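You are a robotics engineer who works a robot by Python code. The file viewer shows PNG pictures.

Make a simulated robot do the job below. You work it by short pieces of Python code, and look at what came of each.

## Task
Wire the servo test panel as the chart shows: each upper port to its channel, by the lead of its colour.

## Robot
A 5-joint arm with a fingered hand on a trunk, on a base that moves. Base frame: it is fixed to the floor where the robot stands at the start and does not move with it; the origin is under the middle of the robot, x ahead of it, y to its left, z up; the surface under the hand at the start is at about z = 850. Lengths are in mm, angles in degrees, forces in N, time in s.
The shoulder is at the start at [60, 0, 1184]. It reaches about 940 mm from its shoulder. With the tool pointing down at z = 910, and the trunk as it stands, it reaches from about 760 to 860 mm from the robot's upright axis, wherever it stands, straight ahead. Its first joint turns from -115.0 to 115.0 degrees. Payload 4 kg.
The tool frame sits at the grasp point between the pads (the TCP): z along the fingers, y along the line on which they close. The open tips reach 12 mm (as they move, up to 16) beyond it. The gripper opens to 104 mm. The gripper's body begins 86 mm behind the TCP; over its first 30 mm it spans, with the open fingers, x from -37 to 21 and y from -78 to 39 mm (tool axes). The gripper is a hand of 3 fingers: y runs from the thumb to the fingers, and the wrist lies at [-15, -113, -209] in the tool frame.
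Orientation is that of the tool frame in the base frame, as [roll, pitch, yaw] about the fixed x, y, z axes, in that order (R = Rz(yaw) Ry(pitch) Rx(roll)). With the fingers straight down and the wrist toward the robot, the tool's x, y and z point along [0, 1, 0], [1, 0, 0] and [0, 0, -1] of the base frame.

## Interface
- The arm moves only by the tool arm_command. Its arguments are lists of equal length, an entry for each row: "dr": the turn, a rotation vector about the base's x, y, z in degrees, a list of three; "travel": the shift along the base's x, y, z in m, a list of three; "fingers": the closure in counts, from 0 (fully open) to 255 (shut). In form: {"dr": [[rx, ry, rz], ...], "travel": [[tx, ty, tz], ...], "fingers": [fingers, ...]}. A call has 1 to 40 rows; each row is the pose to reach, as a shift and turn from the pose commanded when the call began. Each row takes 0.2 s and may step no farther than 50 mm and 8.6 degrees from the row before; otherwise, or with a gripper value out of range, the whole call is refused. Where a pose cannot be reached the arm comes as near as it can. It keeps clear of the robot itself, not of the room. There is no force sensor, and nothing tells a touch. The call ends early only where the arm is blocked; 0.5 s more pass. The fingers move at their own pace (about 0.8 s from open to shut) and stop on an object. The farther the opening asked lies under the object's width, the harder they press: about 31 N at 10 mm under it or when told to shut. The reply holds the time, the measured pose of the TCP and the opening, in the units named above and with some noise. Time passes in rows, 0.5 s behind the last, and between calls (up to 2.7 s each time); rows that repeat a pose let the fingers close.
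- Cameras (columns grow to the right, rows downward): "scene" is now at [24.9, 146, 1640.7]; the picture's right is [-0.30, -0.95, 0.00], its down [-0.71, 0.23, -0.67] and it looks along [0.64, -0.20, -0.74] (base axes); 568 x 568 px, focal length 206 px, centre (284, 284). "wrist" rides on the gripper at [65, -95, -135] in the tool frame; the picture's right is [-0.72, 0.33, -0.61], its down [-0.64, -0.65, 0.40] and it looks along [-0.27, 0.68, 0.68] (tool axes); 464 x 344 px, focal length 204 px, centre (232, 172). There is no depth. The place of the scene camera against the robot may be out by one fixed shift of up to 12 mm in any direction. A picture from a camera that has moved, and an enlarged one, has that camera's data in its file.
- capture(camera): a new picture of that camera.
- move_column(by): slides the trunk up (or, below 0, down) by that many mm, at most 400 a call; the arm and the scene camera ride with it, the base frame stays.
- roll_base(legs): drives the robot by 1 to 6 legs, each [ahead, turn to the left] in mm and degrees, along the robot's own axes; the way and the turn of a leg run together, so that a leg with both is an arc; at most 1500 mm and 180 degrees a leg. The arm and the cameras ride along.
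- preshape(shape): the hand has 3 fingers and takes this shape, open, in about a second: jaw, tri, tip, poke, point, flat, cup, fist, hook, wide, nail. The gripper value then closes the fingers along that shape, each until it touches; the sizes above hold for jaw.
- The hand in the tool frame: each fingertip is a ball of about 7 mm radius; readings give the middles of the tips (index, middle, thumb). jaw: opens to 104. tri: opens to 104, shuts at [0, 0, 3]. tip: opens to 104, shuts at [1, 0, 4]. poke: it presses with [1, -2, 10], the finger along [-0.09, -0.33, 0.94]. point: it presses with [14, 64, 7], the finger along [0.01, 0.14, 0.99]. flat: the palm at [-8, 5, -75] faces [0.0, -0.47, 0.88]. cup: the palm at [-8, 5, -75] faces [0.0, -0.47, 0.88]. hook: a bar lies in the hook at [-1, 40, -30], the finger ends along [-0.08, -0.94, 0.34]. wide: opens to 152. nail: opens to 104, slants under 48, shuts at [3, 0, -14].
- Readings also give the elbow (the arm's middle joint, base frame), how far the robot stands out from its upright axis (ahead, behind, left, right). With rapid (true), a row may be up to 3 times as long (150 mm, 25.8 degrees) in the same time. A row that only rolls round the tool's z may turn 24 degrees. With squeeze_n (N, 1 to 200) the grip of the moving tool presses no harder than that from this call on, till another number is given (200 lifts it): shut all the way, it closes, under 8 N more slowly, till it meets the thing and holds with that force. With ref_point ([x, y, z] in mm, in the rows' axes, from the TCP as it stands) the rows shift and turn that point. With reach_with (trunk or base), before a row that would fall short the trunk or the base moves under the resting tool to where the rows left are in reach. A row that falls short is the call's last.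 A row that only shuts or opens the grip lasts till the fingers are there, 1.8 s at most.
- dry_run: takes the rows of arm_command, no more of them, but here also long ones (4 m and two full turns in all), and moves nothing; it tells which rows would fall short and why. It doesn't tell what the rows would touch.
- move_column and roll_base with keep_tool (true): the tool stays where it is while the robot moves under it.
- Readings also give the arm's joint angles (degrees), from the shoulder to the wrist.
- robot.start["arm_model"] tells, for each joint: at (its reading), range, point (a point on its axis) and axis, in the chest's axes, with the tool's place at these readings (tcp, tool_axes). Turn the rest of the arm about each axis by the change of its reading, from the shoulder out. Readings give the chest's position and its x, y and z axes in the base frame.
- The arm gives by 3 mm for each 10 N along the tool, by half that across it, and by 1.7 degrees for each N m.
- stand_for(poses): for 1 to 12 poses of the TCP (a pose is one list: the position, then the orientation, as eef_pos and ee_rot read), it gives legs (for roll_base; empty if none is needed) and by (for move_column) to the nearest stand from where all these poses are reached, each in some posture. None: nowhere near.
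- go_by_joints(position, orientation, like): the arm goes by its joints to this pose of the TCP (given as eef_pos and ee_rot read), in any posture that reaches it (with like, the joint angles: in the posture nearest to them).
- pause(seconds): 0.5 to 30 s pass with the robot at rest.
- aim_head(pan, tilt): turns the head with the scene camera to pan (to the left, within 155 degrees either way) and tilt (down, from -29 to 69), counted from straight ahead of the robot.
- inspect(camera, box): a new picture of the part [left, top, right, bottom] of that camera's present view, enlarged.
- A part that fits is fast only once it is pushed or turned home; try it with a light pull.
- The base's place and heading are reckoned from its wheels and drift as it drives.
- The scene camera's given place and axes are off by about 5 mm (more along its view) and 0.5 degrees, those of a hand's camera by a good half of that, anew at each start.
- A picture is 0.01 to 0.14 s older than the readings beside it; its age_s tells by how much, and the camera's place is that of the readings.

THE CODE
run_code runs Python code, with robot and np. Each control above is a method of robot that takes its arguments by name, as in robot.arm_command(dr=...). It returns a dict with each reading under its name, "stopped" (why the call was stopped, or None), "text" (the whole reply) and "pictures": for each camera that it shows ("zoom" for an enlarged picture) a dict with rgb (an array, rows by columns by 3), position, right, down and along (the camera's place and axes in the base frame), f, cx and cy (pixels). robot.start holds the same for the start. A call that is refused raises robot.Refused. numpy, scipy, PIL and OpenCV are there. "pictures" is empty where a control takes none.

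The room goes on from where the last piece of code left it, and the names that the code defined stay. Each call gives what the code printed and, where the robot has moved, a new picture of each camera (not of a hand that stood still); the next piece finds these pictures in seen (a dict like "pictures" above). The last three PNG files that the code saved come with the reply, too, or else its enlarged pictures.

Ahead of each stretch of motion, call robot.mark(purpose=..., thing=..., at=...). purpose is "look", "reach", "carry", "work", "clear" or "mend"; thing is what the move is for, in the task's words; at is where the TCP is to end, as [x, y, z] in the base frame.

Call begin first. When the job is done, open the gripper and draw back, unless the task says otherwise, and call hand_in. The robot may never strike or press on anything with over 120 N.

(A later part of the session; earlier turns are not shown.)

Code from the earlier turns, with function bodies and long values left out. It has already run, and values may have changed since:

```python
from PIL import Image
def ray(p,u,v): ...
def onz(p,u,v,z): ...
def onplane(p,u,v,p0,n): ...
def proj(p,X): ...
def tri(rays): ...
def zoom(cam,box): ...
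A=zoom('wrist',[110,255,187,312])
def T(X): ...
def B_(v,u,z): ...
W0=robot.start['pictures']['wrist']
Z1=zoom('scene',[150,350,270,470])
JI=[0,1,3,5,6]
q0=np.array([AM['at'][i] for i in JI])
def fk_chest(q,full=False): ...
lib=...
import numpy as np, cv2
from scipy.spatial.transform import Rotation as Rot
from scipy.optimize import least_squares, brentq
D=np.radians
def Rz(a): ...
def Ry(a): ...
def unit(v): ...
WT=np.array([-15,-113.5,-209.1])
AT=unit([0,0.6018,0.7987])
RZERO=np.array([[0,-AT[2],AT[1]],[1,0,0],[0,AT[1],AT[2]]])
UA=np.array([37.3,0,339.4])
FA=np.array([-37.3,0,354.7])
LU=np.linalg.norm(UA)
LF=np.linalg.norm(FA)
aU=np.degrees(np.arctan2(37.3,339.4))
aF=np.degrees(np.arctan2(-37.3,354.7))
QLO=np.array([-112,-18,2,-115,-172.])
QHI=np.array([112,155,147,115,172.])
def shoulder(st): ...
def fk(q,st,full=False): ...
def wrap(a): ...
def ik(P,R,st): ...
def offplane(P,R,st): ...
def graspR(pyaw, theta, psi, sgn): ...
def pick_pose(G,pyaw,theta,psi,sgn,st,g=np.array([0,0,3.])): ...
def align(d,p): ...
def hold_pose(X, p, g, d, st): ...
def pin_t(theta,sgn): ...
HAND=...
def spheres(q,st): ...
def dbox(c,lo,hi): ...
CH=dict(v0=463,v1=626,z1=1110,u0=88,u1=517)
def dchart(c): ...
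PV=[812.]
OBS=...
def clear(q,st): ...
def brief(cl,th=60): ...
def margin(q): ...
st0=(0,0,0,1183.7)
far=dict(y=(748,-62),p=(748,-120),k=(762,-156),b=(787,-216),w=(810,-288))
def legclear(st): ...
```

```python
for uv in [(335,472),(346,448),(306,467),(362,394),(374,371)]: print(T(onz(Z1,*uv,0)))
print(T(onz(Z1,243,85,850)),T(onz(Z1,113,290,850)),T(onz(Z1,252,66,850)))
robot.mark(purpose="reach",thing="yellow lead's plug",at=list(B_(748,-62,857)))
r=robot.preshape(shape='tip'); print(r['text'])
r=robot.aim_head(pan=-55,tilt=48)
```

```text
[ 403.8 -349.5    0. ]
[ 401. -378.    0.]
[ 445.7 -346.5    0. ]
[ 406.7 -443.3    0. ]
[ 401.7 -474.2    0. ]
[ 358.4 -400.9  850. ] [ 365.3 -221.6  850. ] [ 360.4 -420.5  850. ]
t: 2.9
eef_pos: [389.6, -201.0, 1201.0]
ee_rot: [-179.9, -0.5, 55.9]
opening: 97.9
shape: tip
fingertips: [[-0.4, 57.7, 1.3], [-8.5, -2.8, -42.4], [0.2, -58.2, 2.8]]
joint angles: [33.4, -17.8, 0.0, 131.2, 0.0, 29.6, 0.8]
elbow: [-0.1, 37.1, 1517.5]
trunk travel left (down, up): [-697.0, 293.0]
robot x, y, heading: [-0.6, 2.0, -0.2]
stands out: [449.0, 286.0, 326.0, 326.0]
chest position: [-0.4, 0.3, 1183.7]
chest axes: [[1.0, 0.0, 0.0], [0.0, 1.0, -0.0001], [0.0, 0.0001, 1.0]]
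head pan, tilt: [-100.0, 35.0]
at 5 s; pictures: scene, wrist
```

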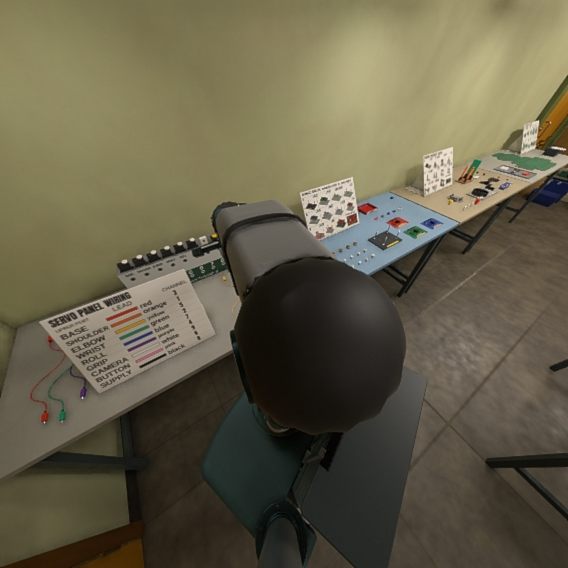

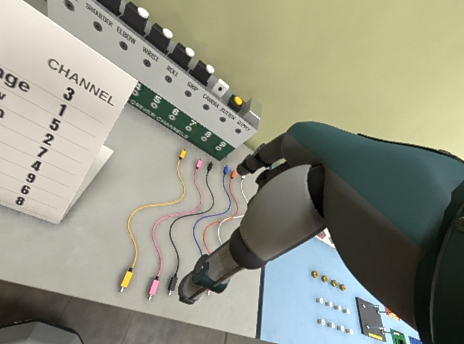

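```python
ANG=-21.7
last={}
def upd(r):
    global last
    last=r; return r
def stand(r=None):
    r=r or last
    c=np.array(r['chest position']); ax=np.array(r['chest axes'][0]); t=T(c)
    return (t[0],t[1],np.degrees(np.arctan2(ax[1],ax[0]))-ANG,c[2])
def pose(r=None):
    r=r or last
    return T(r['eef_pos']), Rz(-ANG)@Rot.from_euler('xyz',r['ee_rot'],degrees=True).as_matrix()
def qnow(r=None):
    r=r or last
    return np.array(r['joint angles'])[JI]
def show(r=None):
    r=r or last
    print('t',r['t'],'stopped',r['stopped'],'stand',np.array(stand(r)),'tcp',pose(r)[0],'q',qnow(r),'open',r['opening'])
upd(r); show()
st=stand(); dv,du=50-st[0],-570-st[1]
ch=np.degrees(np.arctan2(-du,-dv)); Lc=np.hypot(dv,du); h1=2*ch-90
legs=[[0,h1-st[2]],[-Lc*1.001,90-h1]]; print(legs)
upd(robot.roll_base(legs=legs)); show()
upd(robot.move_column(by=-90)); show(); print(last['text'])
```

```text
t 4.5 stopped None stand [  -0.5    0.1   21.7 1183.7] tcp [ 436.3  -42.7 1201. ] q [ 33.4 -17.8 131.2  29.6   0.8] open 97.6
[[0, np.float64(78.42018484430137)], [np.float64(-572.9338438724328), np.float64(-10.120184844301377)]]
t 13.6 stopped None stand [  47.2 -551.5   89.5 1184.8] tcp [ 250.6 -163.7 1202.6] q [ 33.4 -17.7 131.2  29.6   0.8] open 97.6
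t 15.4 stopped None stand [  47.8 -553.1   89.4 1093. ] tcp [ 251.1 -165.2 1112.5] q [ 33.4 -17.8 131.1  29.8   0.8] open 97.6
t: 15.4
eef_pos: [172.2, -246.3, 1112.5]
ee_rot: [-179.9, -0.4, 123.7]
opening: 97.6
shape: tip
fingertips: [[-0.4, 57.7, 1.3], [-8.6, -2.9, -47.2], [0.6, -59.9, 2.0]]
joint angles: [33.4, -17.8, 0.0, 131.1, 0.0, 29.8, 0.8]
elbow: [-194.7, -513.2, 1430.2]
trunk travel left (down, up): [-607.0, 383.0]
robot x, y, heading: [-163.5, -532.0, 67.9]
stands out: [450.0, 286.0, 326.0, 326.0]
chest position: [-160.1, -531.6, 1093.0]
chest axes: [[0.3787, 0.9255, 0.0], [-0.9255, 0.3787, 0.0001], [0.0001, 0.0, 1.0]]
head pan, tilt: [-55.1, 47.9]
at 15 s; pictures: scene, wrist
```

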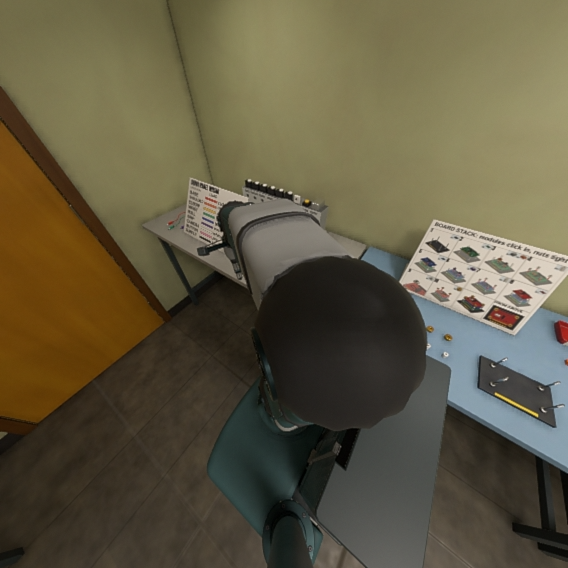

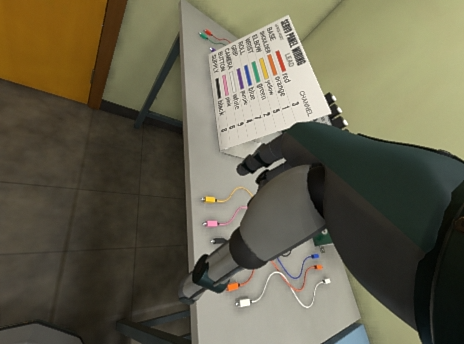

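```python
def tp(p):
    M=Rz(-ANG); o=dict(p)
    for k in ('position','right','down','along'): o[k]=M@np.array(p[k],float)
    return o
def zoomT(cam,box): return tp(zoom(cam,box))
def from_ppr(P,pit,q7,st):
    S=shoulder(st); az=np.degrees(np.arctan2(P[1]-S[1],P[0]-S[0]))
    for _ in range(12):
        R=Rz(az)@Ry(pit)@Rz(q7)@RZERO; W=P+R@WT; az=np.degrees(np.arctan2(W[1]-S[1],W[0]-S[0]))
    return Rz(az)@Ry(pit)@Rz(q7)@RZERO
def ppr(P,R,st):
    q=ik(P,R,st)[0]; return np.r_[P,q[1]+q[2]+q[3],q[4]]
from scipy.interpolate import PchipInterpolator
def plan(way,st=None,start=None,vmax=38,wmax=6.5,ease=True):
    """way: list of (P,R); smooth path through them, each row on the arm's 5-joint manifold"""
    st=st or stand(); start=start or CMD
    K=np.array([ppr(*start,st)]+[ppr(P,R,st) for P,R in way])
    d=np.maximum(np.linalg.norm(np.diff(K[:,:3],axis=0),axis=1)/vmax,np.linalg.norm(np.diff(K[:,3:],axis=0),axis=1)/wmax)+1e-3
    s=np.r_[0,np.cumsum(d)]; f=PchipInterpolator(s,K)
    ss=np.linspace(0,s[-1],200); KK=f(ss); RR=[from_ppr(k[:3],k[3],k[4],st) for k in KK]
    c=[max(np.linalg.norm(KK[i+1,:3]-KK[i,:3])/vmax,np.degrees(Rot.from_matrix(RR[i+1]@RR[i].T).magnitude())/wmax)+1e-9 for i in range(199)]
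    c=np.r_[0,np.cumsum(c)]; n=max(1,int(np.ceil(c[-1]))+(2 if ease and c[-1]>1.5 else 0))
    w=np.ones(n)
    if ease and n>3: w[0]=.5; w[-1]=.35; w[-2]=.7
    t=np.cumsum(w)/w.sum()*c[-1]
    return [(k[:3],from_ppr(k[:3],k[3],k[4],st)) for k in f(np.interp(t,c,ss))]
def check(path,st=None,th=40):
    st=st or stand(); worst={}; mm=1e9; Lm=0
    for P,R in path:
        q,o,L=ik(P,R,st); mm=min(mm,margin(q)); Lm=max(Lm,L)
        for k,v in clear(q,st).items():
            if k not in worst or v[0]<worst[k][0]: worst[k]=v
    print('rows',len(path),'joint margin %.1f'%mm,'Lmax %.0f'%Lm,'end q',q,brief(worst,th))
def rows(path,fing):
    M=Rz(ANG); P0_,R0_=CMD
    if np.isscalar(fing): fing=[fing]*len(path)
    return dict(dr=[[float(x) for x in M@Rot.from_matrix(R@R0_.T).as_rotvec(degrees=True)] for P,R in path],travel=[[float(x) for x in M@(P-P0_)/1000] for P,R in path],fingers=[int(round(f)) for f in fing])
def go(path,fing,**kw):
    global CMD,FING
    r=upd(robot.arm_command(**rows(path,fing),**kw)); CMD=path[-1]; FING=fing if np.isscalar(fing) else fing[-1]
    P,R=pose(); show(); print('  off cmd',P-CMD[0],Rot.from_matrix(R@CMD[1].T).as_rotvec(degrees=True))
    return r
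def sync():
    global CMD
    CMD=pose()
def mark(purpose,thing,P): robot.mark(purpose=purpose,thing=thing,at=[float(x) for x in Rz(ANG)@np.array(P)])
sync(); FING=0
Wa=tp(seen['wrist'])
for k,uv in dict(yn=(210,199),pn=(212,224),wn=(243,302),bf=(314,256),of=(317,267),wf=(326,280),chart=(221,150)).items(): print(k,onz(Wa,*uv,858 if k!='chart' else 850))
st=stand(); G=np.array([745,-62,857.])
P,R,m=pick_pose(G,0,45,8,-1,st); print(m,ik(P,R,st))
Pl,Rl,m=pick_pose(G+[-35,-10,70],0,45,8,-1,st)
path=plan([(Pl,Rl)]); check(path)
print(robot.dry_run(**rows(path,150))['text'])
```

```text
yn [408.  -54.7 858. ]
pn [ 406.4 -114.2  858. ]
wn [ 464.3 -277.7  858. ]
bf [ 777.4 -215.1  858. ]
of [ 776.5 -246.8  858. ]
wf [ 805.3 -287.   858. ]
chart [469.  102.2 850. ]
-8.797307505326872 (array([ 55.8,  69.1,  51.3,   9.6, -66.1]), np.float64(-1.9245058405855105e-14), np.float64(658.0211903304723))
rows 16 joint margin 2.4 Lmax 620 end q [ 54.9  54.9  66.9   8.1 -66.1] {}
every row is in reach
fingertips at the last pose, as now bent (base frame): [[661.0, -278.0, 920.0], [609.0, -312.0, 969.0], [603.0, -379.0, 936.0]]
at 18 s; pictures: scene, wrist
```

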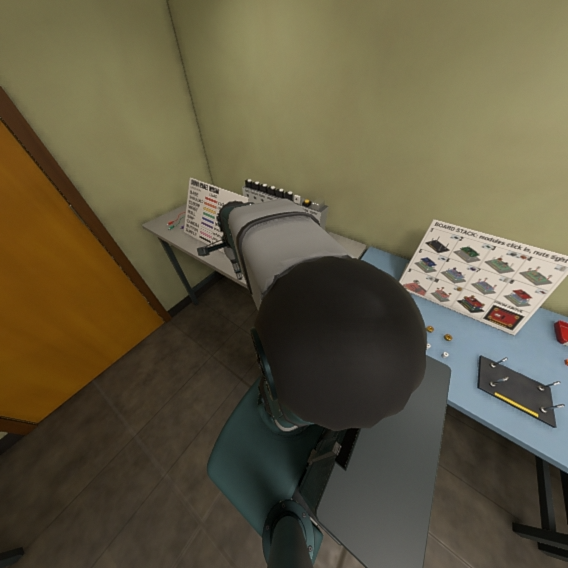

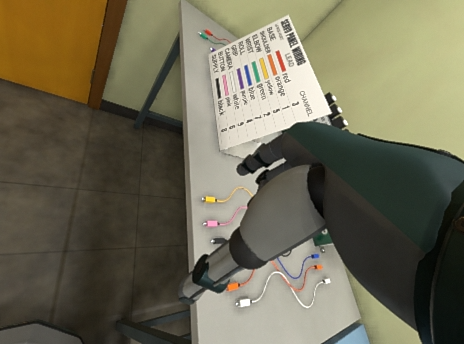

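```python
mark("reach","yellow lead's plug",G)
Pm,Rm,m=pick_pose(G+[-150,-25,130],0,40,8,-1,st)
path=plan([(Pm,Rm)]); check(path)
go(path,np.linspace(20,150,len(path)))
print(last['fingertips'])
```

```text
rows 12 joint margin 2.5 Lmax 536 end q [ 50.7  34.2  92.1   7.4 -61.5] {}
t 21.0 stopped None stand [  47.8 -553.    89.4 1093. ] tcp [593.1 -86.4 988.6] q [ 50.7  34.4  91.9   7.3 -61.3] open 66.9
  off cmd [-0.   0.  -0.7] [ 0.1  0.2 -0. ]
[[-0.4, 41.0, 4.5], [-8.6, -2.9, -47.2], [0.7, -30.5, 3.1]]
at 21 s; pictures: scene, wrist
```

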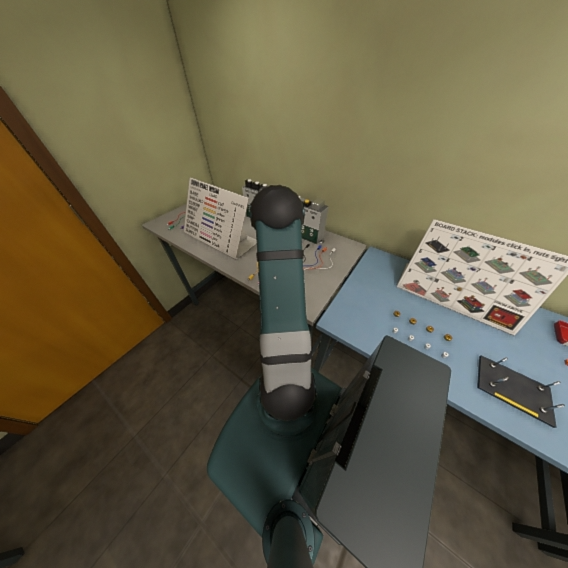

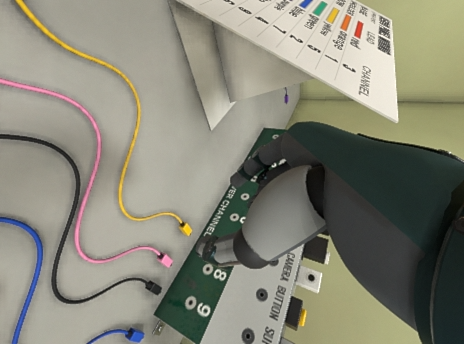

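```python
def zat(uv,k=6,cam='wrist'):
    W_,H_=(464,344) if cam=='wrist' else (568,568); w,h=W_/k,H_/k
    l=min(max(0,uv[0]-w/2),W_-w); t=min(max(0,uv[1]-h/2),H_-h)
    return zoomT(cam,[l,t,l+w,t+h])
Wv=tp(seen['wrist'])
print('yf',onz(Wv,186,229,858),'pf',onz(Wv,165,260,858),'corner',onz(Wv,156,313,850))
a=zat((200,285)); b=zat((255,310)); c=zat((178,240))
print({k:v for k,v in a.items() if k!='rgb'})
print(a['position'],b['position'],c['position'],Wv['position']); print(np.array([a['along'],b['along'],c['along']]).round(4).tolist())
```

```text
yf [748.  -63.9 858. ] pf [ 745.5 -121.3  858. ] corner [ 818.5 -187.9  850. ]
{'position': array([ 448.3, -155.9, 1063.9]), 'right': array([0.2, 0.4, 0.9]), 'down': array([ 0.7, -0.7,  0.2]), 'along': array([ 0.7,  0.6, -0.4]), 'f': 1223.1, 'cx': 423.8, 'cy': -505.2, 'age_s': 0.055}
[ 448.3 -155.9 1063.9] [ 448.3 -155.9 1063.9] [ 448.3 -155.9 1063.9] [ 448.5 -155.9 1063.9]
[[0.7059, 0.5564, -0.4384], [0.7059, 0.5564, -0.4384], [0.7059, 0.5564, -0.4384]]
at 21 s; pictures: 039_zoom.png, 040_zoom.png, 041_zoom.png
```

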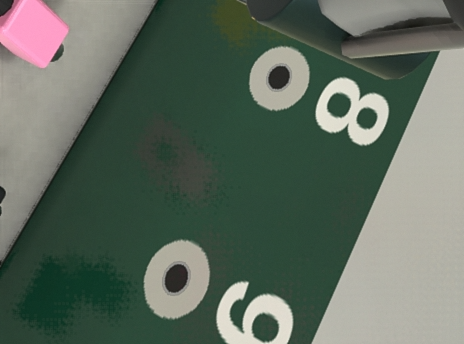

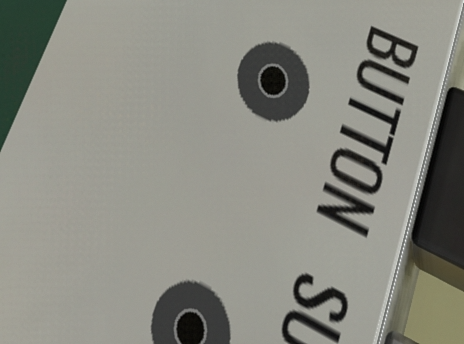

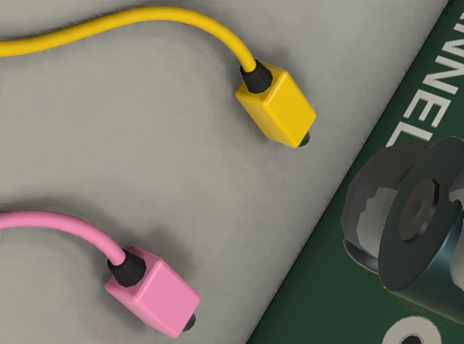

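```python
lib2=r'''
from scipy.ndimage import map_coordinates, gaussian_filter
from scipy.spatial import ConvexHull
import itertools
def samp(img,uv):
    uv=np.asarray(uv); sh=uv.shape[:-1]; c=[uv[...,1].ravel()-0.5,uv[...,0].ravel()-0.5]
    return np.stack([map_coordinates(img[...,k],c,order=1,mode='nearest') for k in range(3)],-1).reshape(*sh,3)
def prj(p,X):
    d=np.asarray(X,float)-p['position']; z=d@p['along']
    return np.stack([p['cx']+p['f']*(d@p['right'])/z,p['cy']+p['f']*(d@p['down'])/z],-1)
PANEL=dict(o=np.array([818.,70.,900.]),yaw=0.)   # channel 5
def pn(): return Rz(PANEL['yaw'])@np.array([1.,0,0])
def pu(): return Rz(PANEL['yaw'])@np.array([0,1.,0])
def plocal(name): return np.array([0,(5-int(name[1]))*55.,100. if name[0]=='U' else 0.])
def port(name): return PANEL['o']+Rz(PANEL['yaw'])@plocal(name)
def find_socket(p,name,X=None,rng=12):
    X=port(name) if X is None else X; img=p['rgb'].astype(float); e1=pu(); e2=np.array([0,0,1.])
    g=np.arange(-(rng+12),rng+12.01,0.25); A,Bq=np.meshgrid(g,g)
    patch=samp(img,prj(p,X+A[...,None]*e1+Bq[...,None]*e2)); gr=patch.mean(-1).astype(np.float32)
    k=np.arange(-11,11.01,0.25); rr=np.hypot(*np.meshgrid(k,k))
    tpl=(np.where(rr<2.9,40,np.where(rr<8.5,170,55)) if name[0]=='L' else np.where(rr<2.9,25,np.where(rr<8.5,70,160))).astype(np.float32)
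    m=cv2.matchTemplate(gr,tpl,cv2.TM_CCOEFF_NORMED); j,i=np.unravel_index(m.argmax(),m.shape); c=np.array([g[i+44],g[j+44]]); sc=float(m.max())
    th=np.linspace(0,2*np.pi,72,endpoint=False); dirs=np.c_[np.cos(th),np.sin(th)]; r=np.arange(6.5,10.5,0.05)
    for it in range(2):
        Q=c+dirs[:,None,:]*r[None,:,None]; v=samp(img,prj(p,X+Q[...,:1]*e1+Q[...,1:]*e2)).mean(-1)
        dv=np.gradient(gaussian_filter(v,(0,4)),axis=1)*(-1 if name[0]=='L' else 1); re=r[dv.argmax(1)]; ok=dv.max(1)>0.4*np.percentile(dv.max(1),75)
        E=(c+dirs*re[:,None])[ok]
        s=least_squares(lambda x:np.linalg.norm(E-x[:2],axis=1)-x[2],[*c,8.5],loss='cauchy',f_scale=0.12); c=s.x[:2]
    Xc=X+c[0]*e1+c[1]*e2
    return dict(X=Xc,uv=prj(p,Xc),r=s.x[2],score=sc,inl=int((abs(s.fun)<0.25).sum()),ray=ray(p,*prj(p,Xc)),patch=patch)
DIM=np.array([27.,12.,12.]); RR_=1.0
SG=np.array(list(itertools.product((-1,1),repeat=3)),float)
def sil_edges(p,C,R,dim):
    V=C+(SG*(dim/2-RR_))@R.T; uv=prj(p,V); h=ConvexHull(uv).vertices
    return [(h[i],h[(i+1)%len(h)]) for i in range(len(h))]
def edge_line(p,C,R,dim,e):
    V=C+(SG[list(e)]*(dim/2-RR_))@R.T; uv=prj(p,V); t=unit(uv[1]-uv[0]); n=np.array([t[1],-t[0]])
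    if n@(uv.mean(0)-prj(p,C))<0: n=-n
    Vm=V.mean(0); o,d=ray(p,*uv.mean(0)); n3=unit(np.cross(V[1]-V[0],Vm-o)); off=abs((prj(p,Vm+n3*RR_)-prj(p,Vm))@n)
    return uv+n*off,n
def hull_mask(p,C,R,dim,shrink=0):
    m=np.zeros(p['rgb'].shape[:2],np.uint8); uv=prj(p,C+(SG*(dim/2-shrink))@R.T)
    cv2.fillConvexPoly(m,cv2.convexHull(np.round(uv).astype(np.int32)),1); return m>0
HUE=dict(y=24,p=167,b=112,o=9,r=2,g=78,v=135)
def colmask(p,col):
    hsv=cv2.cvtColor(p['rgb'],cv2.COLOR_RGB2HSV).astype(float); h,s,v=hsv[...,0],hsv[...,1],hsv[...,2]
    if col in HUE:
        dh=abs((h-HUE[col]+90)%180-90); return ((dh<(6 if col in 'or' else 12))&(s>(60 if col=='p' else 110))&(v>45)).astype(float)
    return (v<75).astype(float) if col=='k' else ((v>WTH[0])&(s<45)).astype(float)
WTH=[195]
def edge_pts(p,M,C,R,dim,win,excl=None):
    out=[]; img=p['rgb'].astype(float); ts=np.arange(-win,win+.01,.5)
    for e in sil_edges(p,C,R,dim):
        uv,n=edge_line(p,C,R,dim,e); Ln=np.linalg.norm(uv[1]-uv[0])
        for t in np.linspace(.05,.95,max(3,int(Ln/3))):
            c=uv[0]+t*(uv[1]-uv[0]); Q=c+ts[:,None]*n
            if Q[:,0].min()<1 or Q[:,1].min()<1 or Q[:,0].max()>img.shape[1]-1 or Q[:,1].max()>img.shape[0]-1: continue
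            m=map_coordinates(M,[Q[:,1]-.5,Q[:,0]-.5],order=1); idx=np.where((m[:-1]>=.5)&(m[1:]<.5))[0]
            if not len(idx): continue
            i=idx[np.argmin(abs(ts[idx]))]; x=Q[i]+n*.5*(m[i]-.5)/(m[i]-m[i+1])
            if excl is not None and excl(x,n): continue
            t2=np.arange(-3,3.01,.25); pr=samp(img,x+t2[:,None]*n); a_,b_=pr[:3].mean(0),pr[-3:].mean(0); w=np.clip((pr-b_)@(a_-b_)/((a_-b_)@(a_-b_)+1e-6),0,1)
            x=x+n*(w.mean()*6.25-3.125)
            out.append((e,x))
    return out
def fit_box(ps,col,mk,x0,prior=None,wins=(25,12,6,4),excl=None):
    """mk(x,i)->(C,R,dim) for picture i"""
    Ms=[gaussian_filter(colmask(p,col),1.0) for p in ps]; x=np.array(x0,float)
    for w in wins:
        E=[edge_pts(p,M,*mk(x,i),w,excl) for i,(p,M) in enumerate(zip(ps,Ms))]
        def res(x):
            o=[]
            for i,p in enumerate(ps):
                C,R,dim=mk(x,i); L={e:edge_line(p,C,R,dim,e) for e in set(e for e,_ in E[i])}
                o+=[(q-L[e][0][0])@L[e][1] for e,q in E[i]]
            return np.array(o)
        fs=max(.6,w/5)
        def tot(x):
            r=res(x); r=np.sign(r)*fs*np.sqrt(np.log1p((r/fs)**2))
            return r if prior is None else np.r_[r,prior(x)]
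        s=least_squares(tot,x,diff_step=None,x_scale=1.0); x=s.x
    r=res(x); return x,dict(n=len(r),inl=int((abs(r)<1.2).sum()),med=float(np.median(abs(r))),E=E,J=s.jac)
def draw_box(p,C,R,dim=None,pts=None,pin=11):
    dim=DIM if dim is None else dim
    im=cv2.resize(p['rgb'],None,fx=2,fy=2,interpolation=cv2.INTER_CUBIC); I=lambda u:tuple(int(round(a*2-.5)) for a in u)
    for e in sil_edges(p,C,R,dim):
        uv,n=edge_line(p,C,R,dim,e); cv2.line(im,I(uv[0]),I(uv[1]),(0,255,255),1)
    for t in (dim[0]/2,dim[0]/2+pin,-dim[0]/2): cv2.circle(im,I(prj(p,C+R[:,0]*t)),2,(255,0,0),-1)
    for e,q in (pts or []): cv2.circle(im,I(q),1,(255,255,255),-1)
    return im
def save(im,name='v.png'): Image.fromarray(np.ascontiguousarray(im).astype(np.uint8)).save(name)
def blob(p,col,uv,k=15):
    m=cv2.morphologyEx(colmask(p,col).astype(np.uint8),cv2.MORPH_OPEN,cv2.getStructuringElement(cv2.MORPH_ELLIPSE,(k,k)))
    n,lab,stt,cen=cv2.connectedComponentsWithStats(m); i=1+np.argmin(np.linalg.norm(cen[1:]-uv,axis=1)); return cen[i]+.5
'''
open('lib2.py','w').write(lib2); exec(lib2)
OBSV=[]
def see_ports(names,k=4,rng=12,verbose=True,keep=True):
    W=tp(robot.capture(camera='wrist')['pictures']['wrist']); out={}
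    for nm in names:
        uv=prj(W,port(nm))
        if not(4<uv[0]<460 and 4<uv[1]<340): continue
        p=zat(uv,k); s=find_socket(p,nm,rng=rng); s['p']={k_:v for k_,v in p.items() if k_!='rgb'}
        if verbose: print(nm,s['X'].round(2).tolist(),'r %.2f sc %.2f inl %d'%(s['r'],s['score'],s['inl']))
        if s['inl']>=36 and s['score']>.6: out[nm]=s
    if keep: OBSV.append((pose(),stand(),out))
    return out
so=see_ports(['L5','L6','L8','L9','U8','U9'],k=6)
A_=tp(A)
for col,pp,uv,yaw in (('y',c,(280,105),0),('p',c,(158,295),0),('y',A_,(100,147),180),('p',A_,(262,195),180)):
    X=onz(pp,*blob(pp,col,uv,19),856)
    mk=lambda x,i:(np.array([x[0],x[1],856]),Rz(x[2]),x[3:6])
    x,inf=fit_box([pp],col,mk,[X[0],X[1],yaw,27,12,12]); print(col,x.round(2).tolist(),inf['n'],inf['inl'],inf['med'])
    if col=='y': save(draw_box(pp,*mk(x,0),inf['E'][0]),'v%d.png'%yaw)
```

```text
L5 [818.0, 73.77, 897.96] r 9.31 sc 0.81 inl 67
L6 [818.0, 17.94, 897.86] r 9.23 sc 0.82 inl 61
L8 [818.0, -94.51, 897.65] r 9.28 sc 0.80 inl 57
L9 [818.0, -151.16, 897.51] r 9.37 sc 0.78 inl 66
U8 [818.0, -93.85, 1000.62] r 9.26 sc 0.85 inl 61
U9 [818.0, -150.61, 1000.82] r 9.39 sc 0.76 inl 59
y [749.02, -63.49, -0.85, 25.81, 11.8, 11.76] 65 64 0.12142036293823194
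p [748.41, -120.95, -0.81, 26.33, 11.98, 11.31] 72 72 0.19986977240143322
y [404.54, -59.54, 179.46, 25.47, 11.62, 12.16] 82 80 0.08403278570504605
p [403.73, -116.75, 179.27, 25.44, 11.68, 11.44] 78 74 0.1387008624393598
at 21 s; pictures: v0.png, v180.png
```

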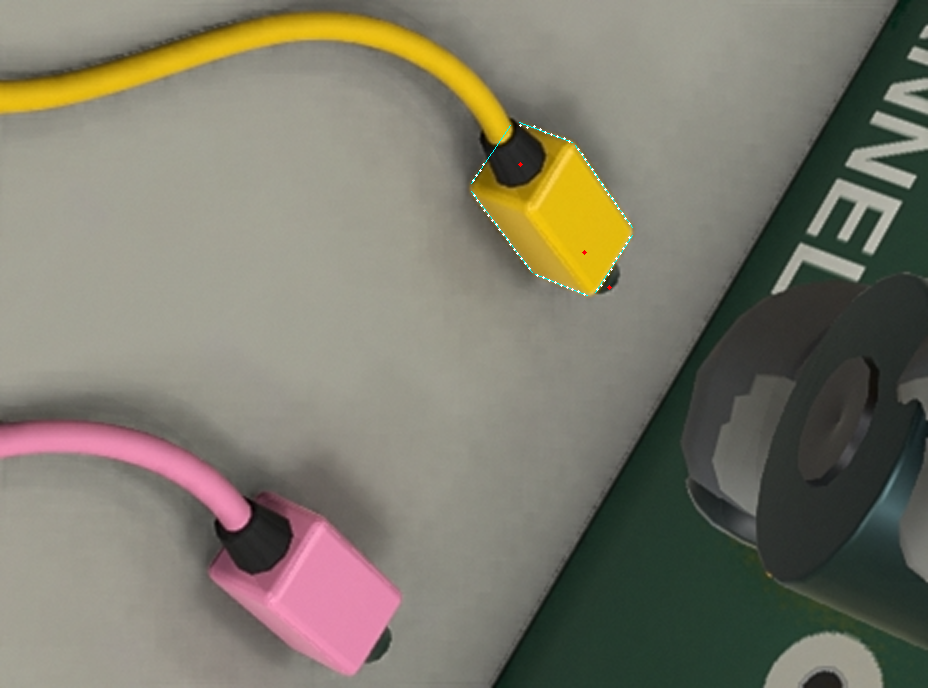

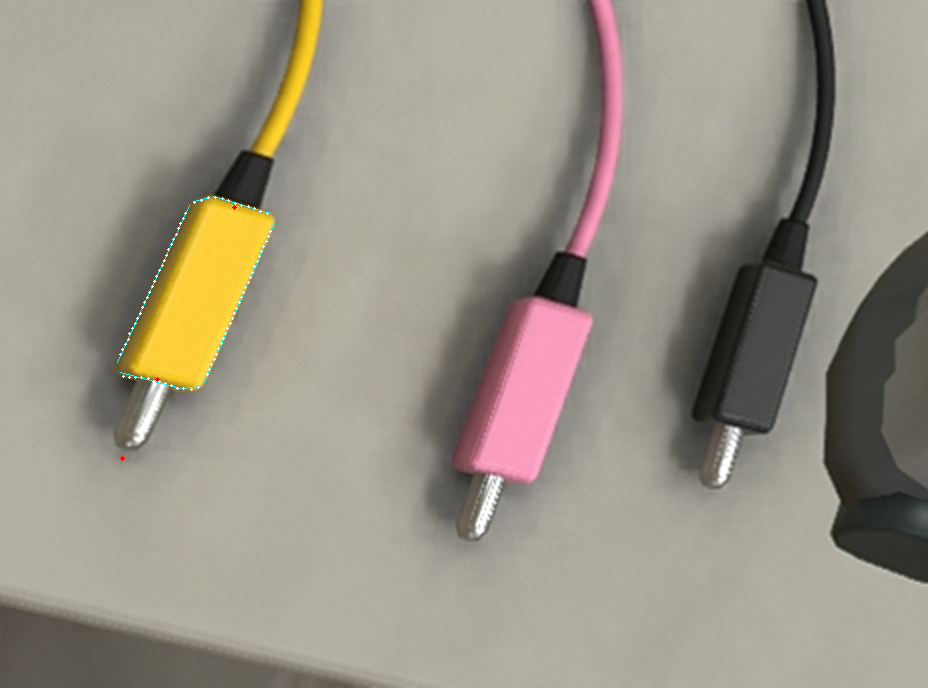

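```python
DIM=np.array([26.,12,12]); VIEW1=dict(y=c,pose=pose())
G=np.array([749,-63.5,857.])
Pl,Rl,m=pick_pose(G+[-8,-3,38],-0.8,45,8,-1,stand())
path=plan([(Pl,Rl)]); check(path)
go(path,np.linspace(165,205,len(path))); print(last['fingertips'])
so2=see_ports(['L3','L4','L5','L6','L7','L8','L9','U7','U8','U9'],k=3)
for nm in so2:
    if nm in so: print(nm,*tri([so[nm]['ray'],so2[nm]['ray']]))
Wv=tp(robot.capture(camera='wrist')['pictures']['wrist'])
c2=zat(prj(Wv,G),4)
X=onz(c2,*blob(c2,'y',prj(c2,G),19),856)
mk=lambda x,i:(x[:3],Rz(x[3]),x[4:7])
x,inf=fit_box([c,c2],'y',mk,[X[0],X[1],856,0,26,12,12]); print(x.round(2).tolist(),inf['n'],inf['inl'],inf['med'])
save(draw_box(c2,*mk(x,0),inf['E'][1]))
```

```text
rows 7 joint margin 53.2 Lmax 650 end q [ 55.9  63.8  55.2  11.  -66.1] {}
t 23.4 stopped None stand [  47.9 -553.1   89.4 1093. ] tcp [738.8 -63.5 896.3] q [ 55.9  64.2  54.6  11.4 -66. ] open 18.2
  off cmd [-0.1  2.4 -0.8] [-0.   0.1 -0.1]
[[0.2, 16.7, 3.1], [-8.6, -2.9, -47.2], [0.3, -19.2, 3.2]]
L3 [818.0, 188.95, 899.55] r 9.33 sc 0.81 inl 47
L4 [818.0, 123.47, 900.72] r 9.16 sc 0.36 inl 11
L5 [818.0, 65.51, 899.76] r 8.09 sc 0.30 inl 19
L6 [818.0, 5.72, 960.8] r 8.90 sc 0.25 inl 11
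L7 [818.0, -46.35, 913.25] r 9.01 sc 0.26 inl 13
L8 [818.0, -93.24, 899.95] r 9.48 sc 0.76 inl 55
L9 [818.0, -151.23, 900.12] r 9.63 sc 0.63 inl 54
U7 [818.0, -34.96, 1004.36] r 9.35 sc 0.47 inl 32
U8 [818.0, -92.55, 1005.17] r 9.46 sc 0.81 inl 61
L8 [805.7 -95.9 903.2] [0.7, 0.7]
L9 [ 807.9 -150.8  902.5] [0.6, 0.6]
U8 [ 805.5  -95.2 1002.8] [0.7, 0.7]
[733.72, -67.95, 866.27, -0.62, 24.26, 11.11, 10.49] 139 115 0.39425792167465123
at 23 s; pictures: scene, wrist, v.png
```

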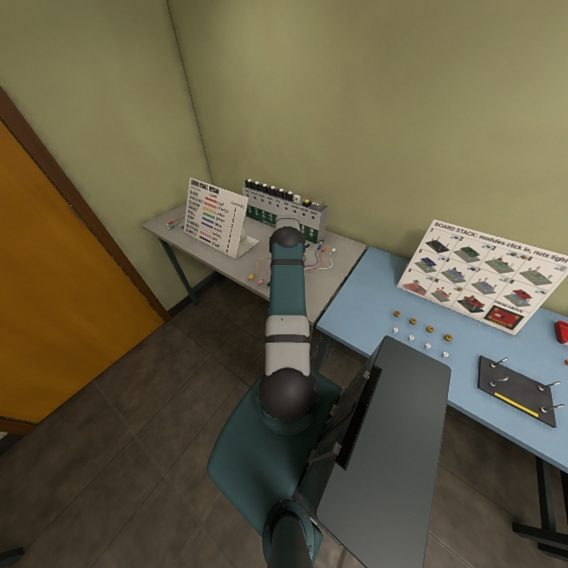

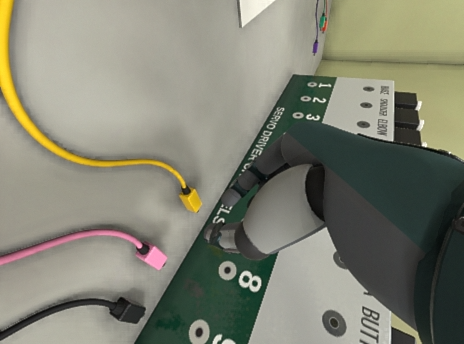

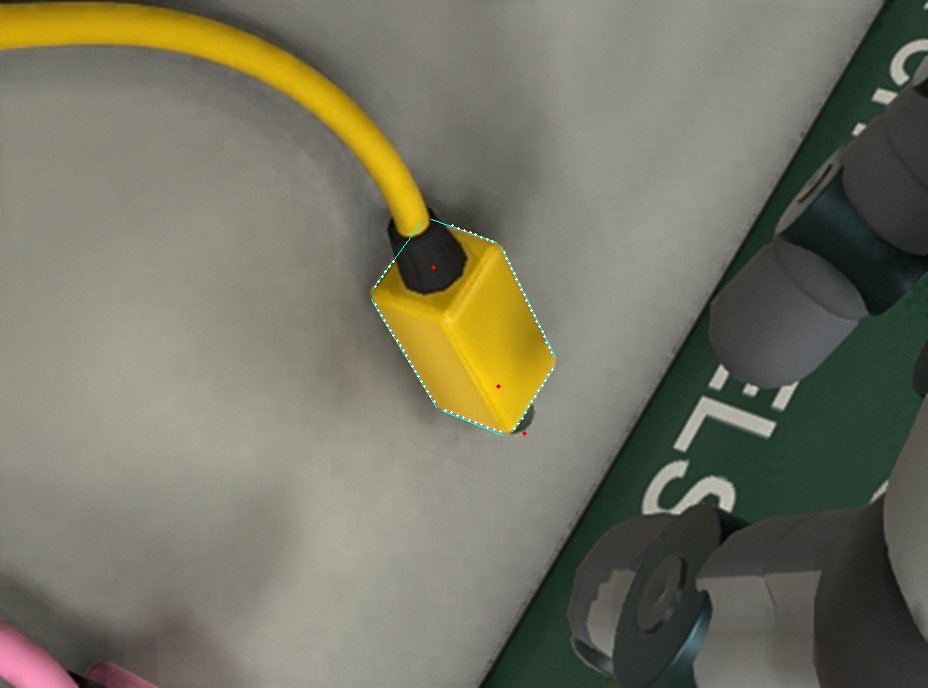

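```python
r=robot.capture(camera='wrist'); print(r['text'][:300])
PANEL['o']=np.array([807.,68,903])
so3=see_ports(['L1','L2','L3','U1','U2','U3'],k=6)
so3.update(see_ports(['L8','L9','U8'],k=4))
def pnp(so,full=True):
    names=list(so)
    def res(x):
        Rp=Rot.from_rotvec(x[3:6],degrees=True).as_matrix() if full else Rz(x[5]); o=[]
        for nm in names:
            s=so[nm]; X=x[:3]+Rp@plocal(nm); o+=list((prj(s['p'],X)-s['uv'])*1224/s['p']['f'])
        return np.r_[o,x[3:5]*(0 if full else 1)]
    s=least_squares(res,[*PANEL['o'],0,0,PANEL['yaw']]); return s.x,s.fun
for s_ in (so,so3):
    x,f=pnp(s_); print(x.round(2).tolist(),f)
Ft=zat(prj(Wv,pose()[0]),4); P,R=pose()
im=cv2.resize(Ft['rgb'],None,fx=2,fy=2,interpolation=cv2.INTER_CUBIC)
for t in (last['fingertips'][0],last['fingertips'][2]):
    X=P+R@np.array(t); uv=prj(Ft,X); rr=7*Ft['f']/((X-Ft['position'])@Ft['along'])
    cv2.circle(im,tuple(int(a*2) for a in uv),int(rr*2),(0,255,255),1); cv2.circle(im,tuple(int(a*2) for a in uv),2,(255,0,0),-1)
save(im)
print('cam in tool',R.T@(Ft['position']-P),R.T@Ft['along']*100)
```

```text
taken
L1 [807.0, 278.29, 902.24] r 8.70 sc 0.92 inl 52
L2 [807.0, 226.33, 902.36] r 8.71 sc 0.92 inl 49
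L3 [807.0, 173.88, 902.4] r 8.79 sc 0.91 inl 56
U1 [807.0, 279.38, 999.51] r 8.59 sc 0.94 inl 52
U2 [807.0, 227.39, 1000.07] r 8.66 sc 0.94 inl 50
U3 [807.0, 174.92, 1000.55] r 8.72 sc 0.93 inl 56
L8 [807.0, -94.93, 902.86] r 9.02 sc 0.87 inl 59
L9 [807.0, -150.14, 903.01] r 9.16 sc 0.71 inl 58
U8 [807.0, -94.23, 1003.09] r 9.02 sc 0.89 inl 60
[809.73, 68.63, 901.68, -0.32, -0.24, -0.96] [ 0.   0.   0.  -0.1 -0.  -0.  -0.   0.1  0.1  0.1 -0.  -0.1 -0.  -0. ]
[809.5, 69.98, 901.95, -0.36, -0.17, -0.99] [ 0.   0.  -0.1  0.   0.2 -0.   0.  -0.1 -0.2 -0.  -0.1 -0.   0.1  0.1 -0.1 -0.3  0.1  0.3 -0.  -0. ]
cam in tool [  62.5  -96.1 -135.6] [-26.8  68.3  67.9]
at 23 s; pictures: v.png
```

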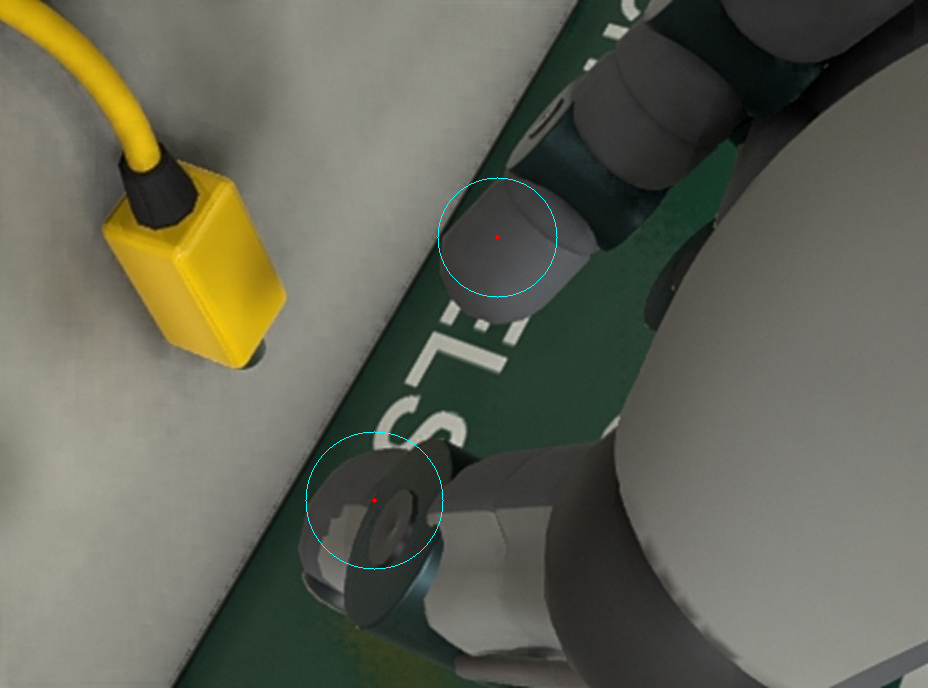

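```python
print(r.keys())
def cit(p,PR): return (PR[1].T@(p['position']-PR[0])).round(1), (PR[1].T@p['along']*100).round(1),(PR[1].T@p['right']*100).round(1)
print(cit(tp(W0),pose(robot.start))); print(cit(c,VIEW1['pose'])); print(cit(Ft,pose()))
print('fk',fk(qnow(),stand())[0],pose()[0],CMD[0])
upd(robot.pause(seconds=0.5)); show(); print(cit(Ft,pose()),last['fingertips'],last['chest position'])
print('fk',fk(qnow(),stand())[0],pose()[0],CMD[0])
for i in range(3): print(cit(zat((200,200)),pose()))
save(np.zeros((8,8,3)))
```

```text
dict_keys(['stopped', 'text', 'taken', 'pictures'])
(array([  66.2,  -95.4, -136.6]), array([-26.7,  68.4,  67.9]), array([-72. ,  32.7, -61.2]))
(array([  64.7,  -94. , -135.8]), array([-27.2,  68.2,  67.9]), array([-71.8,  32.6, -61.5]))
(array([  62.5,  -96.1, -135.6]), array([-26.8,  68.3,  67.9]), array([-72. ,  32.7, -61.3]))
fk [739.8 -65.9 895.7] [738.8 -63.5 896.3] [739.  -65.9 897.1]
t 23.9 stopped None stand [  47.9 -553.    89.4 1093. ] tcp [739.3 -64.5 896.4] q [ 55.8  64.2  54.6  11.3 -66. ] open 18.3
(array([  63.2,  -94.9, -136.1]), array([-27. ,  68.2,  68. ]), array([-71.9,  32.6, -61.3])) [[0.2, 16.7, 3.1], [-8.6, -2.9, -47.2], [0.3, -19.2, 3.2]] [-160.0, -531.5, 1093.0]
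fk [739.3 -64.5 896. ] [739.3 -64.5 896.4] [739.  -65.9 897.1]
(array([  65.8,  -94.5, -134.4]), array([-27.1,  68.4,  67.8]), array([-71.9,  32.5, -61.5]))
(array([  65.8,  -94.5, -134.4]), array([-27.1,  68.4,  67.8]), array([-71.9,  32.5, -61.5]))
(array([  65.8,  -94.5, -134.4]), array([-27.1,  68.4,  67.8]), array([-71.9,  32.5, -61.5]))
at 24 s; pictures: scene, wrist, v.png
```

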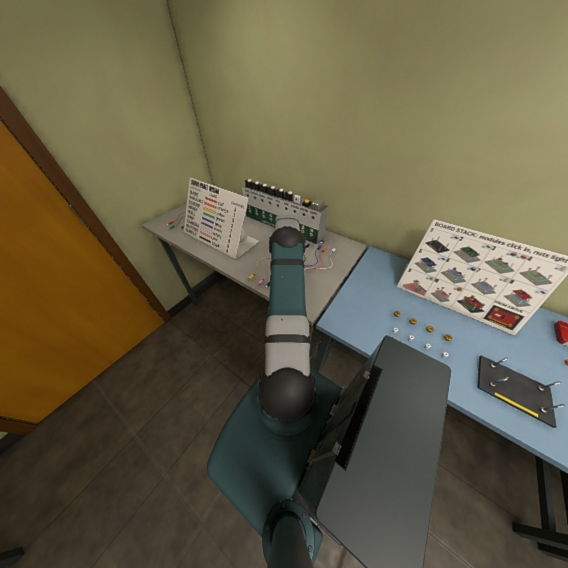

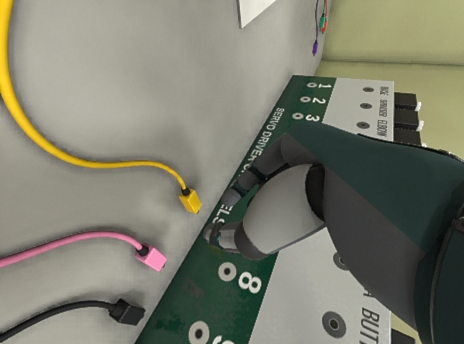

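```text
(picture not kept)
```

```python
def orth(M): u_,_,v_=np.linalg.svd(M); return u_@v_
Rc0=orth(np.array([[-.7194,.326,-.6133],[-.64,-.653,.404],[-.270,.683,.679]]).T)
CAM=dict(t=np.array([65.,-95,-135]),R=Rc0.copy())
def rigid(p,PR=None):
    P,R=PR or CMD; o=dict(p); Rc=R@CAM['R']; o['position']=P+R@CAM['t']; o['right'],o['down'],o['along']=Rc.T; o['PR']=(P.copy(),R.copy()); return o
def wcap(): return rigid(robot.capture(camera='wrist')['pictures']['wrist'])
def wcam(): return rigid(dict(f=204.1,cx=232.,cy=172.))
def zat(uv,k=6):
    w,h=464/k,344/k; l=min(max(0,uv[0]-w/2),464-w); t=min(max(0,uv[1]-h/2),344-h)
    return rigid(zoom('wrist',[l,t,l+w,t+h]))
def zX(X,k=6): return zat(prj(wcam(),X),k)
STID=[1]; OBSV=[]
def see_ports(names,rng=10,verbose=False,keep=True,minin=36):
    W=wcam(); out={}
    for nm in names:
        d=(port(nm)-W['position'])@W['along']
        if d<30: continue
        uv=prj(W,port(nm))
        if not(6<uv[0]<458 and 6<uv[1]<338): continue
        p=zat(uv,float(np.clip(d/(30+rng*1.6),2,6))); s=find_socket(p,nm,rng=rng); s['p']={k_:v for k_,v in p.items() if k_!='rgb'}
        good=s['inl']>=minin and s['score']>.6 and abs(s['r']-9.1)<.8
        if verbose: print(nm,s['X'].round(2).tolist(),'r %.2f sc %.2f inl %d'%(s['r'],s['score'],s['inl']),good)
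        if good: out[nm]=s
    if keep and out: OBSV.append((STID[0],CMD,out))
    return out
ALLP=[a+str(i) for a in 'LU' for i in range(1,10)]
PANEL.update(o=np.array([809.6,69.5,901.8]),yaw=-.97)
CMD1=plan([(Pm,Rm)],start=(Pm+1,Rm))[-1]
for s in so.values(): s['p']=rigid(s['p'],CMD1)
OBSV.append((1,CMD1,so)); print(pnp(so)[0].round(2).tolist())
so3=see_ports(ALLP); x,f=pnp(so3); print(list(so3),x.round(2).tolist(),abs(f).max())
def tips_overlay(k=4,X=None):
    Ft=zX(CMD[0] if X is None else X,k); P,R=CMD
    im=cv2.resize(Ft['rgb'],None,fx=2,fy=2,interpolation=cv2.INTER_CUBIC)
    for t in (last['fingertips'][0],last['fingertips'][2]):
        X=P+R@np.array(t); uv=prj(Ft,X); rr=7*Ft['f']/((X-Ft['position'])@Ft['along'])
        cv2.circle(im,tuple(int(a*2) for a in uv),int(rr*2),(0,255,255),1); cv2.circle(im,tuple(int(a*2) for a in uv),2,(255,0,0),-1)
    return im
save(tips_overlay(5))
c2=zX(G,5); c1=rigid(c,CMD1)
for z in (856,857,858,859):
    mk=lambda x,i:(np.array([x[0],x[1],z]),Rz(x[2]),x[3:6]); X=onz(c2,*blob(c2,'y',prj(c2,G),19),z)
    x,inf=fit_box([c2],'y',mk,[X[0],X[1],0,26,12,12]); print(z,x.round(2).tolist(),inf['n'],inf['inl'],round(inf['med'],2))
    X=onz(c1,*blob(c1,'y',prj(c1,G),19),z)
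    x,inf=fit_box([c1],'y',mk,[X[0],X[1],0,26,12,12]); print('   ',x.round(2).tolist(),inf['n'],inf['inl'],round(inf['med'],2))
```

```text
[809.68, 67.6, 901.41, -0.45, -0.36, -0.9]
['L1', 'L2', 'L3', 'L8', 'L9', 'U1', 'U2', 'U3', 'U8'] [809.06, 67.54, 901.15, -0.31, -0.35, -1.03] 0.44794710871499815
856 [747.37, -64.48, -0.59, 26.5, 11.96, 11.54] 98 97 0.21
    [749.09, -64.72, -0.74, 25.83, 11.81, 11.76] 65 64 0.12
857 [745.81, -65.11, -0.59, 26.25, 11.85, 11.43] 98 97 0.21
    [747.64, -65.16, -0.74, 25.71, 11.75, 11.7] 65 64 0.12
858 [744.24, -65.75, -0.59, 25.99, 11.74, 11.33] 98 97 0.21
    [746.19, -65.61, -0.74, 25.58, 11.7, 11.65] 65 64 0.12
859 [742.68, -66.38, -0.59, 25.73, 11.62, 11.23] 99 97 0.21
    [744.74, -66.05, -0.74, 25.46, 11.64, 11.6] 65 64 0.13
at 24 s; pictures: v.png
```

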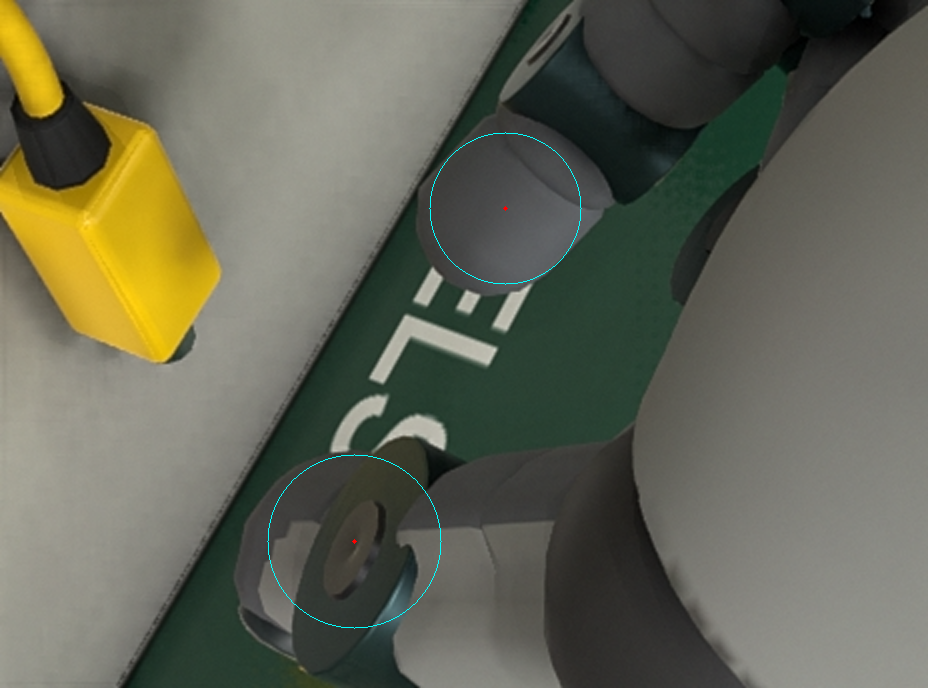

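```python
# fingertip rays in camera coordinates (from the overlay) as calibration data
CAM0=dict(t=np.array([65.,-95,-135]),R=Rc0.copy())
TIPS=[]
for t,off in ((last['fingertips'][0],(-.7,.65)),(last['fingertips'][2],(-1.2,.9))):
    Xc=Rc0.T@(np.array(t)-CAM0['t'])+np.r_[off,0]; TIPS.append((np.array(t),Xc[:2]/Xc[2]))
def calib(verbose=True,sp=0.7,sr=0.12):
    ids=sorted(set(o[0] for o in OBSV)); V=[]
    for sid,PR,so_ in OBSV:
        if len(so_)<4: continue
        L=np.array([plocal(n) for n in so_]); N=np.array([[(s['uv'][0]-s['p']['cx'])/s['p']['f'],(s['uv'][1]-s['p']['cy'])/s['p']['f']] for s in so_.values()])
        p=list(so_.values())[0]['p']; Rc=np.array([p['right'],p['down'],p['along']]).T
        def rs(x):
            Y=(L@Rot.from_rotvec(x[3:]).as_matrix().T+x[:3]-p['position'])@Rc; return ((Y[:,:2]/Y[:,2:]-N)*1224).ravel()
        s=least_squares(rs,np.r_[list(so_.values())[0]['X']-L[0],0,0,0],x_scale=[1,1,1,.01,.01,.01])
        if abs(s.fun).max()>2: continue
        V.append((sid,PR,Rc.T@(s.x[:3]-p['position']),Rc.T@Rot.from_rotvec(s.x[3:]).as_matrix(),L.mean(0),s.x))
    ids=sorted(set(v[0] for v in V))
    def res(x):
        t=CAM0['t']+x[:3]; Rc=CAM0['R']@Rot.from_rotvec(x[3:6],degrees=True).as_matrix(); o=list(x[:3]/2.5)+list(x[3:6]/.35)
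        for X,n in TIPS:
            Y=Rc.T@(X-t); o+=list((Y[:2]-n*Y[2])/.6)
        for sid,(P,R),tc,Rp,Lm,_ in V:
            y=x[6+4*ids.index(sid):][:4]; o+=list((P+R@(t+Rc@(tc+Rp@Lm))-y[:3]-Rz(y[3])@Lm)/sp)+list(Rot.from_matrix(R@Rc@Rp@Rz(y[3]).T).as_rotvec(degrees=True)/sr)
        return np.array(o)
    x0=np.r_[np.zeros(6),np.concatenate([np.r_[[v for v in V if v[0]==i][0][5][:3],0] for i in ids])]
    s=least_squares(res,x0,loss='soft_l1'); x=s.x
    CAM['t']=CAM0['t']+x[:3]; CAM['R']=CAM0['R']@Rot.from_rotvec(x[3:6],degrees=True).as_matrix()
    if verbose: print('cam',x[:6].round(2).tolist(),'views',len(V),'rms',np.sqrt(np.mean(s.fun**2)).round(2),'panel',x[-4:].round(2).tolist())
    return x,s
x,s=calib(); PANEL.update(o=x[-4:-1].copy(),yaw=x[-1])
def plug_on_table(col,X0,yaw0,k=None,showit=False,blobk=None):
    zt=PANEL['o'][2]-50; W=wcam(); d=(X0-W['position'])@W['along']; k=k or float(np.clip(d/50,2,6))
    p=zX(X0,k); X=onz(p,*blob(p,col,prj(p,X0),blobk or int(p['f']/d*8)|1),zt+6)
    mk=lambda x,i:(np.array([x[0],x[1],zt+6+x[3]]),Rz(x[2]),DIM)
    x,inf=fit_box([p],col,mk,[X[0],X[1],yaw0,0],prior=lambda x:[x[3]*30])
    print('plug',col,x.round(2).tolist(),inf['n'],inf['inl'],round(inf['med'],2))
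    if showit: save(draw_box(p,*mk(x,0),inf['E'][0]),'plug.png')
    return mk(x,0)[0],x[2]
DIM=np.array([26.1,11.85,11.7])
Cp,yw=plug_on_table('y',G,0)
GT=np.array([.3,-1,3.1])
G=Cp+Rz(yw)@np.array([-1.5,0,2.2])
Pg,Rg,m=pick_pose(G,yw,48,4,-1,stand(),GT); print('mis',m)
Pa,Ra,_=pick_pose(G+[0,0,16],yw,48,4,-1,stand(),GT)
path=plan([(Pa,Ra),(Pg,Rg)],vmax=12); check(path)
mark("reach","yellow lead's plug",Pg)
go(path,196); print(last['fingertips']); save(tips_overlay(4))
```

```text
cam [-0.92, 0.9, -0.51, 0.12, -0.04, 0.47] views 2 rms 0.46 panel [809.6, 68.73, 901.86, -1.05]
plug y [744.86, -64.06, -0.33, -0.01] 78 71 0.39
mis -9.52492617430184
rows 5 joint margin 54.7 Lmax 646 end q [ 55.8  66.8  58.    0.3 -65. ] {'table': (22, 'finger')}
t 25.1 stopped None stand [  47.9 -553.1   89.4 1093. ] tcp [741.  -61.3 862.5] q [ 55.8  67.   57.6   0.6 -65.1] open 21.3
  off cmd [-0.5  1.3  0.2] [-0.3  0.1  0.1]
[[0.2, 19.0, 3.7], [-8.6, -2.9, -47.2], [0.5, -19.9, 2.8]]
at 25 s; pictures: scene, wrist, v.png
```

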